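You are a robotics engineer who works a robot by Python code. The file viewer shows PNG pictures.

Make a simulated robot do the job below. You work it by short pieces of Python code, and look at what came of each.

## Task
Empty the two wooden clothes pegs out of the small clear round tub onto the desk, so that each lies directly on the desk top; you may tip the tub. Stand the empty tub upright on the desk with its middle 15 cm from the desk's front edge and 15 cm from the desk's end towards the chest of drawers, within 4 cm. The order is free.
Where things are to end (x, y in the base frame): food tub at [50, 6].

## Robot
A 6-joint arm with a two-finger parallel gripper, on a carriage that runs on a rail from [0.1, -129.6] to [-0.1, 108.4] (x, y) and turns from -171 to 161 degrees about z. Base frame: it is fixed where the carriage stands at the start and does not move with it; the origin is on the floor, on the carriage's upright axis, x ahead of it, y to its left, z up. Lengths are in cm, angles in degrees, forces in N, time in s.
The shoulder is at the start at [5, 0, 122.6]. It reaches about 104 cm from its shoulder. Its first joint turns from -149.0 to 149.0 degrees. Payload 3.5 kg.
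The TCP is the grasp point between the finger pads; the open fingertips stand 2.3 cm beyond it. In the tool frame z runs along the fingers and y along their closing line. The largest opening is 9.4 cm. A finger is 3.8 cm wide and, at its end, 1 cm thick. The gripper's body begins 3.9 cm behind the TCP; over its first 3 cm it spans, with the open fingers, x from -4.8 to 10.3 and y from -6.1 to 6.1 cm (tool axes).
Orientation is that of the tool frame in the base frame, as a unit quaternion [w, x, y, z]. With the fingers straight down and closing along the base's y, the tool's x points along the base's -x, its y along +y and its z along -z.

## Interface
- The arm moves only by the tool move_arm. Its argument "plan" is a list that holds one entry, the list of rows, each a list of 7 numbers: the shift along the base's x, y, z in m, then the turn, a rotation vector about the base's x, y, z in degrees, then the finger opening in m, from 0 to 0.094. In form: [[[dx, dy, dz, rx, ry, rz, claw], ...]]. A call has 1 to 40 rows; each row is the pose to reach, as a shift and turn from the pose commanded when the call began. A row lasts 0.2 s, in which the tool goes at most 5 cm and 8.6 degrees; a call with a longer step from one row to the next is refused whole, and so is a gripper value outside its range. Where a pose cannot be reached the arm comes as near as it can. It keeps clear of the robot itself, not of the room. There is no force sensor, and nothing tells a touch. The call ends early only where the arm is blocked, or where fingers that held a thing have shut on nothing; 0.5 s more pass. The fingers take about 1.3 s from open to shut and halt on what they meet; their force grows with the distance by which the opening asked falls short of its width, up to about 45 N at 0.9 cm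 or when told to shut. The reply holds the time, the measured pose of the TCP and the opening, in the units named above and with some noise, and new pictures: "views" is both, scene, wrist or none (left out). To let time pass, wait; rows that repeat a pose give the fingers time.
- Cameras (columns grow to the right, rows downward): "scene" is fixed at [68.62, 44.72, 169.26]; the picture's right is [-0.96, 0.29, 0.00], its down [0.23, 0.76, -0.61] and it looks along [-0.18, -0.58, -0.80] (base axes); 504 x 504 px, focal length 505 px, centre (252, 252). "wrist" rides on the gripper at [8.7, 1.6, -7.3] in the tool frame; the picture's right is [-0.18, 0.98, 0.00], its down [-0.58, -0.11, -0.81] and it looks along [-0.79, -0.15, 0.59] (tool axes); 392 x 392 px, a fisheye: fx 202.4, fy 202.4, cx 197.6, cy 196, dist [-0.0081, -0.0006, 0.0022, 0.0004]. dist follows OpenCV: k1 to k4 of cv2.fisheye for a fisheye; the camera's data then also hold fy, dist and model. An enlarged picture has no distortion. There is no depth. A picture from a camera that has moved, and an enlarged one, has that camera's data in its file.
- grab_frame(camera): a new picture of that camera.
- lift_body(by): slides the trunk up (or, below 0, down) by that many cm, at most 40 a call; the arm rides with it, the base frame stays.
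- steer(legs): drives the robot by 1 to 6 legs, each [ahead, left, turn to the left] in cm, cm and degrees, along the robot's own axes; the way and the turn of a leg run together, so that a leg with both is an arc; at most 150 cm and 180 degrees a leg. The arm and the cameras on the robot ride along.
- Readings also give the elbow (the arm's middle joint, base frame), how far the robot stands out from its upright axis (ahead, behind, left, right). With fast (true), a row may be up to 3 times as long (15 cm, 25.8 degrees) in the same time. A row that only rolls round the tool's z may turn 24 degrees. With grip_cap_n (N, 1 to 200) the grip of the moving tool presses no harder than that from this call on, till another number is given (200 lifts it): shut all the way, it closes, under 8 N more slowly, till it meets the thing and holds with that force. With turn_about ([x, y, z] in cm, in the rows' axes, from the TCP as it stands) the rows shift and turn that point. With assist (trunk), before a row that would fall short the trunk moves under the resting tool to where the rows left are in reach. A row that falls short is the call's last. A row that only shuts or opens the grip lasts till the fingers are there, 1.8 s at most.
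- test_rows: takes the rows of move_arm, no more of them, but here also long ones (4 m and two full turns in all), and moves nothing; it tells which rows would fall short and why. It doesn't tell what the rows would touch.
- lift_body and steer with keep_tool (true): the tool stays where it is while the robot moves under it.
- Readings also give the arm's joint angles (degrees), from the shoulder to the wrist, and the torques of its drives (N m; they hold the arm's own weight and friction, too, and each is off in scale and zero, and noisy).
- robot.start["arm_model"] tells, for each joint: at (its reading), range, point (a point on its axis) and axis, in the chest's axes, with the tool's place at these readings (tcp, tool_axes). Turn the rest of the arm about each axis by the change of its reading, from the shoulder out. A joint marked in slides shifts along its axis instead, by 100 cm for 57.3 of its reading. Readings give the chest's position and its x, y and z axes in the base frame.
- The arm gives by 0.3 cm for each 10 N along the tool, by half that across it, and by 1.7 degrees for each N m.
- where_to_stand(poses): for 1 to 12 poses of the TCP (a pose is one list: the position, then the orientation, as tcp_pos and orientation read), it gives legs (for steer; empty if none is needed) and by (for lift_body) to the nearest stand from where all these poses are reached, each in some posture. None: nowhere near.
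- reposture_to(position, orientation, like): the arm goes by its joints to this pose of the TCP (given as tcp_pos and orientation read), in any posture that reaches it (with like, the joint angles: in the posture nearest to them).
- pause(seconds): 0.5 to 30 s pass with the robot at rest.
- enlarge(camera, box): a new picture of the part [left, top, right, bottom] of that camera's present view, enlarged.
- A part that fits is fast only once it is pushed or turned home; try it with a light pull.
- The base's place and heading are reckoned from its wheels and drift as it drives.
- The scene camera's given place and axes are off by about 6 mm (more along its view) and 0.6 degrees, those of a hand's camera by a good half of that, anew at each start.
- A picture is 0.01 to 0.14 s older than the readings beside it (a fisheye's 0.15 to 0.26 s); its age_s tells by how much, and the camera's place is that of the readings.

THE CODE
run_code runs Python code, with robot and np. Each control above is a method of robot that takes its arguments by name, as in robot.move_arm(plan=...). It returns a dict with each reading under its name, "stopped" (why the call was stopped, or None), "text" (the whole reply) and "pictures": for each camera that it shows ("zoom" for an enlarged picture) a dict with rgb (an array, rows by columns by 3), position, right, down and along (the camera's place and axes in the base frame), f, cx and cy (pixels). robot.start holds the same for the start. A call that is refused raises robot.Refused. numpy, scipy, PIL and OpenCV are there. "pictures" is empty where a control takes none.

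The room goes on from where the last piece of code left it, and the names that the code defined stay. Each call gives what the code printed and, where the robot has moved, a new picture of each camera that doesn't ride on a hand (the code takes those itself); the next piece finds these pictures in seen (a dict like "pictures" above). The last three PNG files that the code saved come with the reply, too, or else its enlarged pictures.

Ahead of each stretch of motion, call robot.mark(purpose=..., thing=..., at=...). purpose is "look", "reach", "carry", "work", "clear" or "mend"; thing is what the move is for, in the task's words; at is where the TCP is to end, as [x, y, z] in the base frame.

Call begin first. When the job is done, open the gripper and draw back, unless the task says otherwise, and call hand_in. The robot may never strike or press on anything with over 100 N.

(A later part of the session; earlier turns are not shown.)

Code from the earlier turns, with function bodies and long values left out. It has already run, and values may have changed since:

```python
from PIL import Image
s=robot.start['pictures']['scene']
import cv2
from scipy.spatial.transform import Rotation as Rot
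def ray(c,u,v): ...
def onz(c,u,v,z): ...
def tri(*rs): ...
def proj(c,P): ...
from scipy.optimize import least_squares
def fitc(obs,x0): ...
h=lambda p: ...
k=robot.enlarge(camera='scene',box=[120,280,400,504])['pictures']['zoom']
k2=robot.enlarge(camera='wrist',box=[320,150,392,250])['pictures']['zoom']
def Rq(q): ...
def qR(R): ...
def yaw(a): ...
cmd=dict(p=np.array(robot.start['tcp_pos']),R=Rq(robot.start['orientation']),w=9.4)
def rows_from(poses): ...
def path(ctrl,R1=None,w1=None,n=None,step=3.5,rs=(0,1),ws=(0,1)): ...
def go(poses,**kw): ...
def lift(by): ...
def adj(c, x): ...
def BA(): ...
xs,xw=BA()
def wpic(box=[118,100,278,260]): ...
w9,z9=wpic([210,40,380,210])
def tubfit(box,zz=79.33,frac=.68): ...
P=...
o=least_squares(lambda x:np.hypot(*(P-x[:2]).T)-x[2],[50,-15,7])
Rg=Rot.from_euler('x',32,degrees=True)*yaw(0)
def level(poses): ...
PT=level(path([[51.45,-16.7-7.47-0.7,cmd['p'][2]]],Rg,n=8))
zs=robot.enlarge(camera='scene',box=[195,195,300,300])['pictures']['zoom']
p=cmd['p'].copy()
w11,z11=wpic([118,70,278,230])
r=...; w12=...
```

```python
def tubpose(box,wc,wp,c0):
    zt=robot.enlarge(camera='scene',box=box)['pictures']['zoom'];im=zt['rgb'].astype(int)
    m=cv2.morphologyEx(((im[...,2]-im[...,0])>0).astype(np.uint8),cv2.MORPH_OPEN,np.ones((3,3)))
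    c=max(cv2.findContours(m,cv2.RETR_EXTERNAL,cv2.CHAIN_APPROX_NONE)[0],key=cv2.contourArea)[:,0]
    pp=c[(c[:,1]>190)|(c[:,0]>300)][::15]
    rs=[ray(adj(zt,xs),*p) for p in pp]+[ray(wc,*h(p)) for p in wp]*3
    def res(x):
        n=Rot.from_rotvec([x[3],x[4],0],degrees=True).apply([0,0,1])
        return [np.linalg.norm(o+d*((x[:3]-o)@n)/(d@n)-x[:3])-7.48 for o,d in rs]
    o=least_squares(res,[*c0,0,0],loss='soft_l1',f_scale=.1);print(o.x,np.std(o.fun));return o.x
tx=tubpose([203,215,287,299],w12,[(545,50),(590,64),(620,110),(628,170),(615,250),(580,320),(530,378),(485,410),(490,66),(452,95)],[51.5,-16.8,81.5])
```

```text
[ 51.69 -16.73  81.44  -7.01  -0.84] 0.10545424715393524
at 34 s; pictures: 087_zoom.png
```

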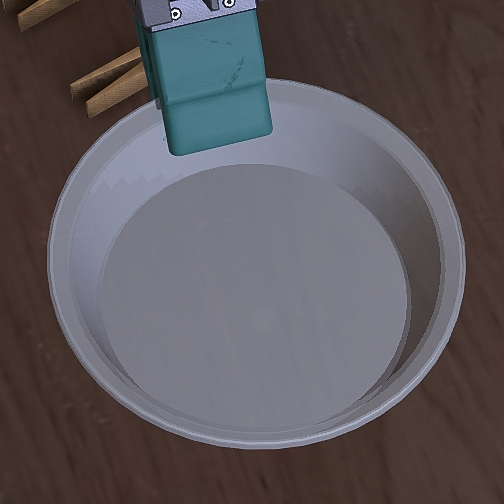

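```python
Rg2=Rot.from_euler('x',38.5,degrees=True)*yaw(0)
PT=level(path([[47,-8,cmd['p'][2]],[50.2,-1.4,cmd['p'][2]]],Rg2,step=3.4,rs=(0,.7)))
t_=robot.test_rows(plan=[rows_from(PT)])['text'];print(t_)
assert 'every row' in t_
robot.mark(purpose='carry',thing='small clear round tub',at=[50.2,-1.4,79.95])
r=go(PT)
w13,z13=wpic([170,10,370,210])
```

```text
every row is in reach
time: 36.2
tcp_pos: [50.17, -1.32, 84.0]
orientation: [0.0, -0.001, 0.945, 0.327]
width: 0.91
joint angles: [14.9, 0.0, 1.9, 1.9, 37.3, -99.2, -11.9]
joint torques: [0.18, -0.06, -0.06, -0.17, 0.98, -0.1, 0.0]
elbow: [40.4, -9.46, 97.49]
joints allow a turn about the tool's z of: [180.0, -160.0]
trunk travel left (down, up): [-50.0, 47.0]
robot x, y, heading: [0.27, -0.09, -0.1]
stands out: [54.9, 21.9, 129.4, 150.6]
chest position: [0.04, -0.04, 97.54]
chest axes: [[1.0, 0.0, 0.0], [0.0, 1.0, 0.0], [0.0, 0.0, 1.0]] 
stopped None cmd [50.2  -1.4  84.02]
at 36 s; pictures: scene, a.png, b.png
```

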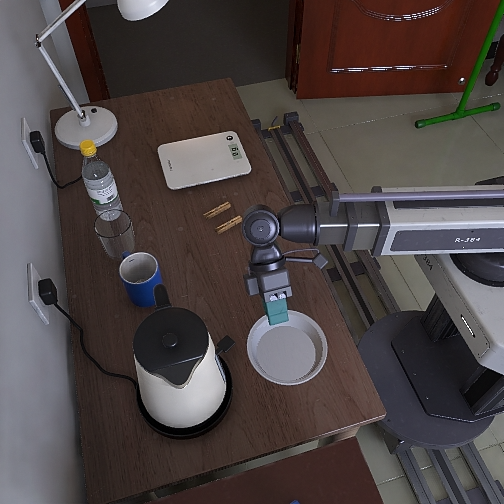

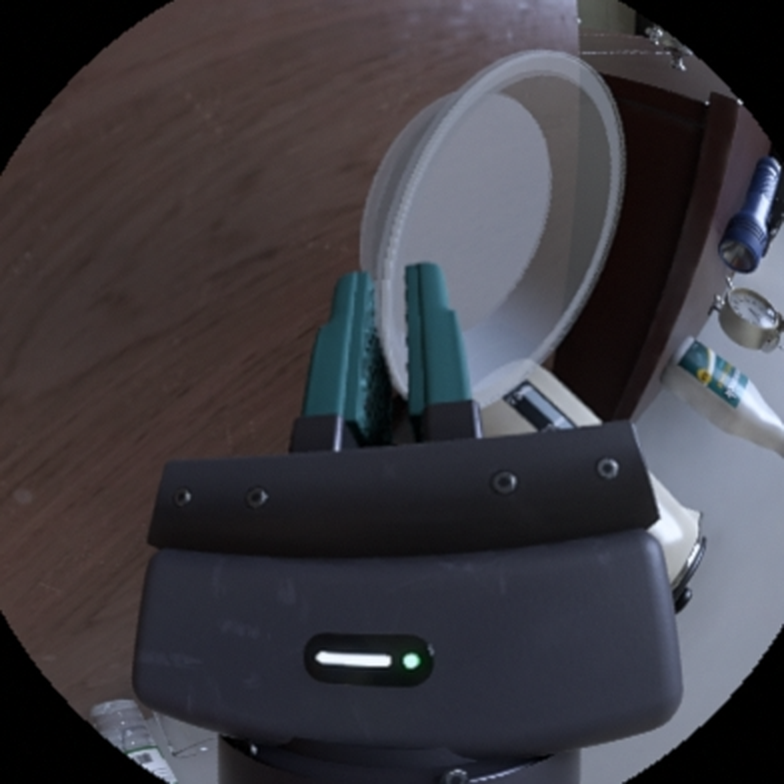

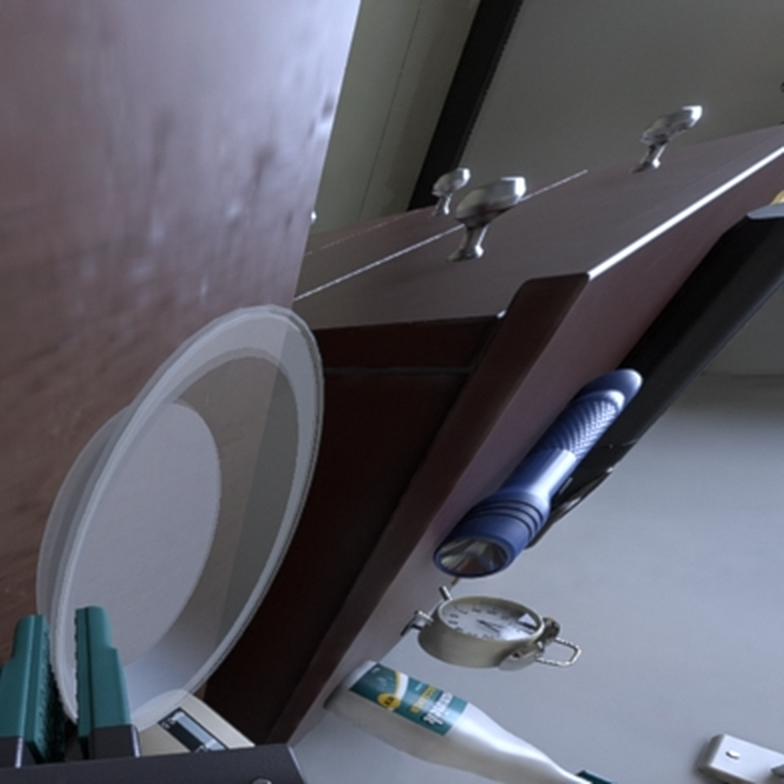

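```python
r=lift(-4.0)
robot.mark(purpose='clear',thing='small clear round tub',at=[50.2,-2.25,94])
p=cmd['p'].copy()
r=go([(p,Rg2,3.1),(p+[0,-.5,0],Rg2,3.1),(p+[0,-.85,0],Rg2,3.1)])
w14,z14=wpic([118,70,278,230])
zs=robot.enlarge(camera='scene',box=[230,285,335,390])['pictures']['zoom']
Image.fromarray(zs['rgb']).save('c.png')
tp=np.array(r['tcp_pos']);Rr=Rq(r['orientation']);print('outer tip',tp+Rr.apply([0,-r['width']/2,2.3]))
im=zs['rgb'].astype(int)
m=cv2.morphologyEx(((im[...,2]-im[...,0])>-3).astype(np.uint8)*(im.sum(2)>200),cv2.MORPH_OPEN,np.ones((3,3)))
c=max(cv2.findContours(m,cv2.RETR_EXTERNAL,cv2.CHAIN_APPROX_NONE)[0],key=cv2.contourArea)[:,0]
P=np.array([onz(adj(zs,xs),*q,79.33)[:2] for q in c[c[:,1]>220][::8]]);o=least_squares(lambda x:np.hypot(*(P-x[:2]).T)-x[2],[50,6,7]);print(o.x,np.std(o.fun))
```

```text
time: 37.3
tcp_pos: [50.11, -1.36, 80.04]
orientation: [0.001, 0.0, 0.944, 0.33]
width: 0.93
joint angles: [15.0, 0.0, 1.9, 1.9, 37.5, -99.2, -11.9]
joint torques: [-0.41, -0.06, -0.18, -0.22, 0.78, -0.06, 0.03]
elbow: [40.52, -9.51, 93.56]
trunk travel left (down, up): [-46.0, 51.0]
robot x, y, heading: [0.27, -0.09, -0.1]
stands out: [54.9, 21.8, 129.4, 150.6]
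chest position: [-0.07, -0.05, 93.52]
chest axes: [[1.0, 0.0, 0.0], [0.0, 1.0, 0.0], [0.0, 0.0, 1.0]] 
stopped None cmd [50.2  -1.4  80.02]
time: 38.7
tcp_pos: [50.03, -2.21, 79.98]
orientation: [0.001, 0.0, 0.944, 0.33]
width: 3.11
joint angles: [16.0, 0.0, 2.0, 2.0, 37.4, -99.8, -12.7]
joint torques: [-0.49, -0.07, 0.07, 0.11, 0.81, -0.17, 0.06]
elbow: [40.51, -10.13, 93.54]
joints allow a turn about the tool's z of: [180.0, -160.0]
trunk travel left (down, up): [-46.0, 51.0]
robot x, y, heading: [0.27, -0.09, -0.1]
stands out: [54.9, 21.9, 129.4, 150.6]
chest position: [0.03, -0.08, 93.46]
chest axes: [[1.0, 0.0, 0.0], [0.0, 1.0, 0.0], [0.0, 0.0, 1.0]] 
stopped None cmd [50.2  -2.25 80.02]
outer tip [50.04 -1.99 77.21]
[50.49  6.28  7.33] 0.35718680094964095
at 39 s; pictures: scene, a.png, b.png, c.png
```

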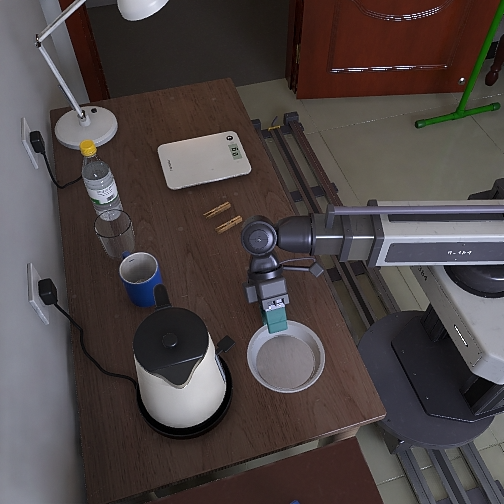

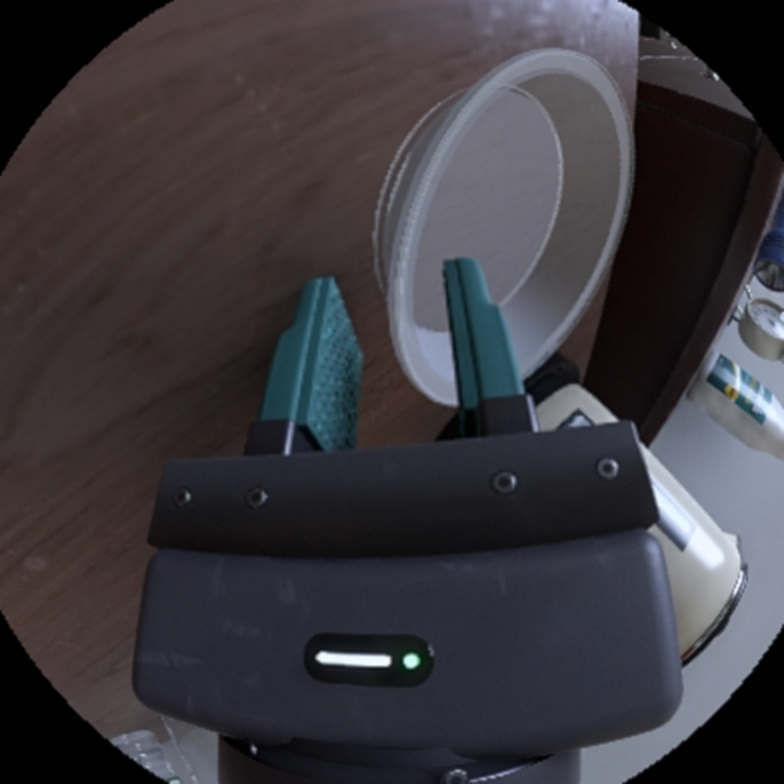

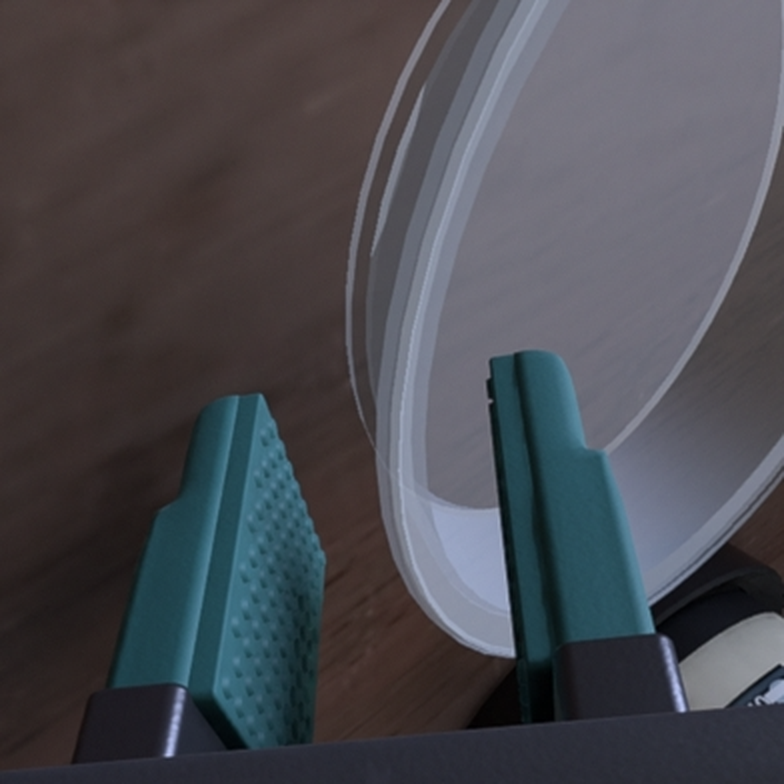

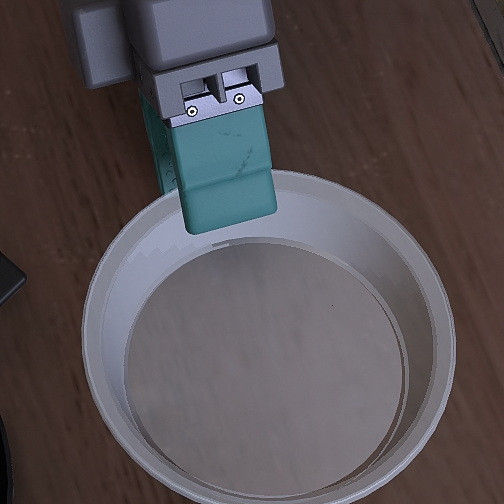

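```python
robot.mark(purpose='clear',thing='small clear round tub',at=[46,-7,94])
r=lift(14)
r=go(path([[46,-7,cmd['p'][2]]],w1=9.4,n=5))
zs=robot.enlarge(camera='scene',box=[235,305,340,410])['pictures']['zoom'];Image.fromarray(zs['rgb']).save('a.png')
zp=robot.enlarge(camera='scene',box=[180,175,270,265])['pictures']['zoom'];Image.fromarray(zp['rgb']).save('b.png')
sf=robot.grab_frame(camera='scene')['pictures']['scene']
Image.fromarray(np.hstack([s['rgb'],sf['rgb']])).save('c.png')
print(proj(adj(zs,xs),[[50.4+7.48*np.cos(a),6.3+7.48*np.sin(a),79.33] for a in np.radians([-17,73,163,253])]))
```

```text
time: 40.8
tcp_pos: [50.16, -2.27, 94.1]
orientation: [0.001, -0.001, 0.945, 0.328]
width: 3.11
joint angles: [16.0, 0.0, 2.0, 2.0, 37.3, -99.8, -12.8]
joint torques: [0.29, -0.06, 0.0, 0.06, 0.92, -0.17, 0.01]
elbow: [40.38, -10.32, 107.74]
trunk travel left (down, up): [-60.0, 37.0]
robot x, y, heading: [0.27, -0.09, -0.1]
stands out: [54.9, 21.9, 129.4, 150.6]
chest position: [-0.06, 0.08, 107.52]
chest axes: [[1.0, 0.0, 0.0], [0.0, 1.0, 0.0], [0.0, 0.0, 1.0]] 
stopped None cmd [50.2  -2.25 94.02]
time: 42.3
tcp_pos: [45.82, -6.95, 94.11]
orientation: [0.001, 0.001, 0.945, 0.327]
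width: 9.34
joint angles: [23.3, 0.0, 1.3, 1.3, 35.8, -104.0, -18.7]
joint torques: [0.37, -0.09, 0.16, 0.1, 0.74, -0.28, -0.03]
elbow: [36.96, -13.66, 107.85]
joints allow a turn about the tool's z of: [0.0, -150.0]
trunk travel left (down, up): [-60.0, 37.0]
robot x, y, heading: [0.27, -0.09, -0.1]
stands out: [50.7, 21.9, 129.4, 150.6]
chest position: [-0.06, 0.09, 107.52]
chest axes: [[1.0, 0.0, -0.0001], [0.0, 1.0, -0.0001], [0.0001, 0.0001, 1.0]] 
stopped None cmd [46.   -7.   94.02]
[[ 60.92 241.42]
 [255.16 422.  ]
 [434.2  241.35]
 [240.51  76.69]]
at 42 s; pictures: scene, a.png, b.png, c.png
```

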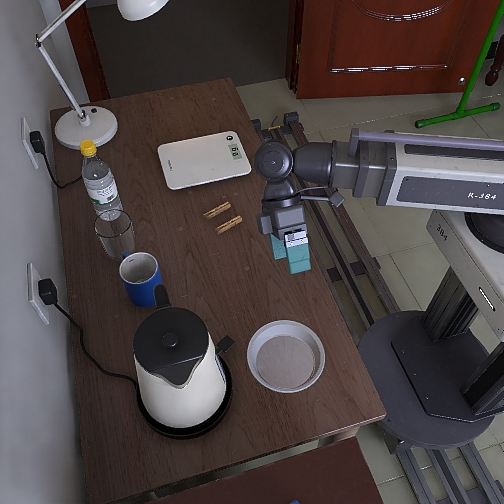

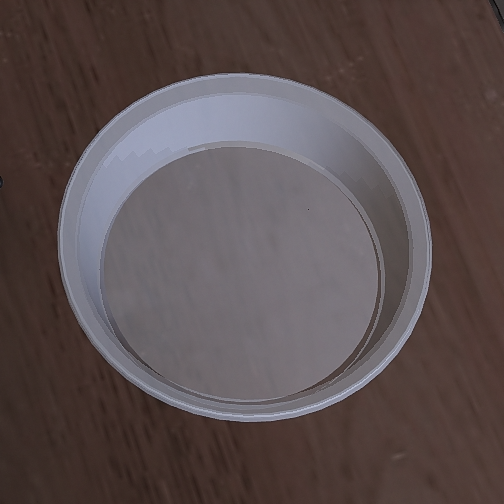

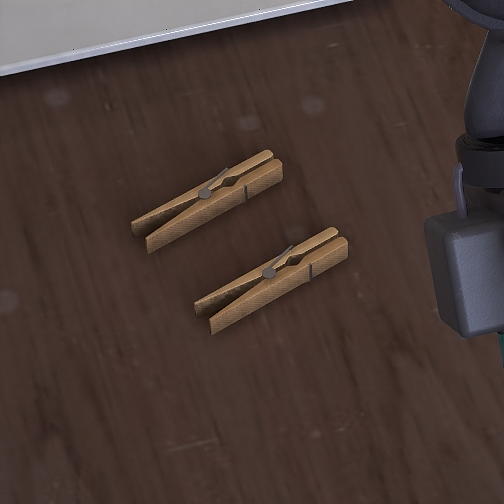

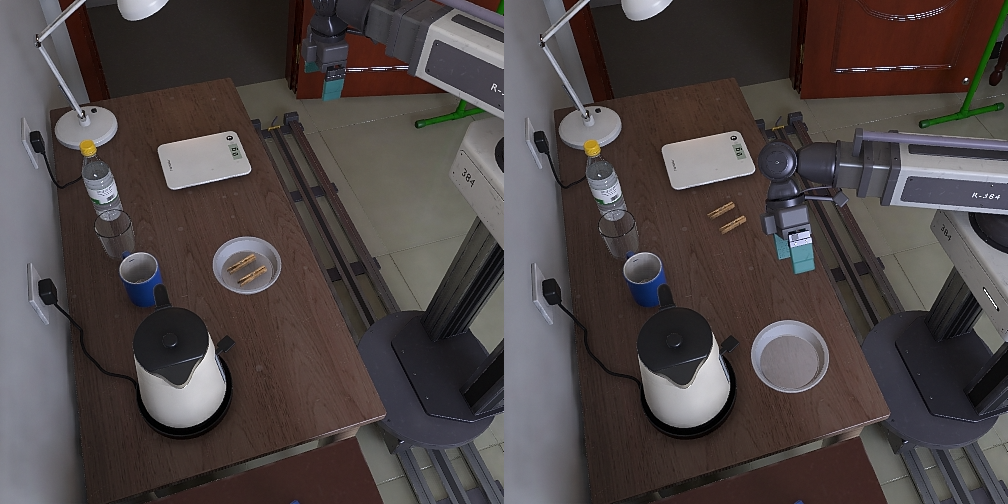

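Request:
hand_in()

```text
Handed in.
```

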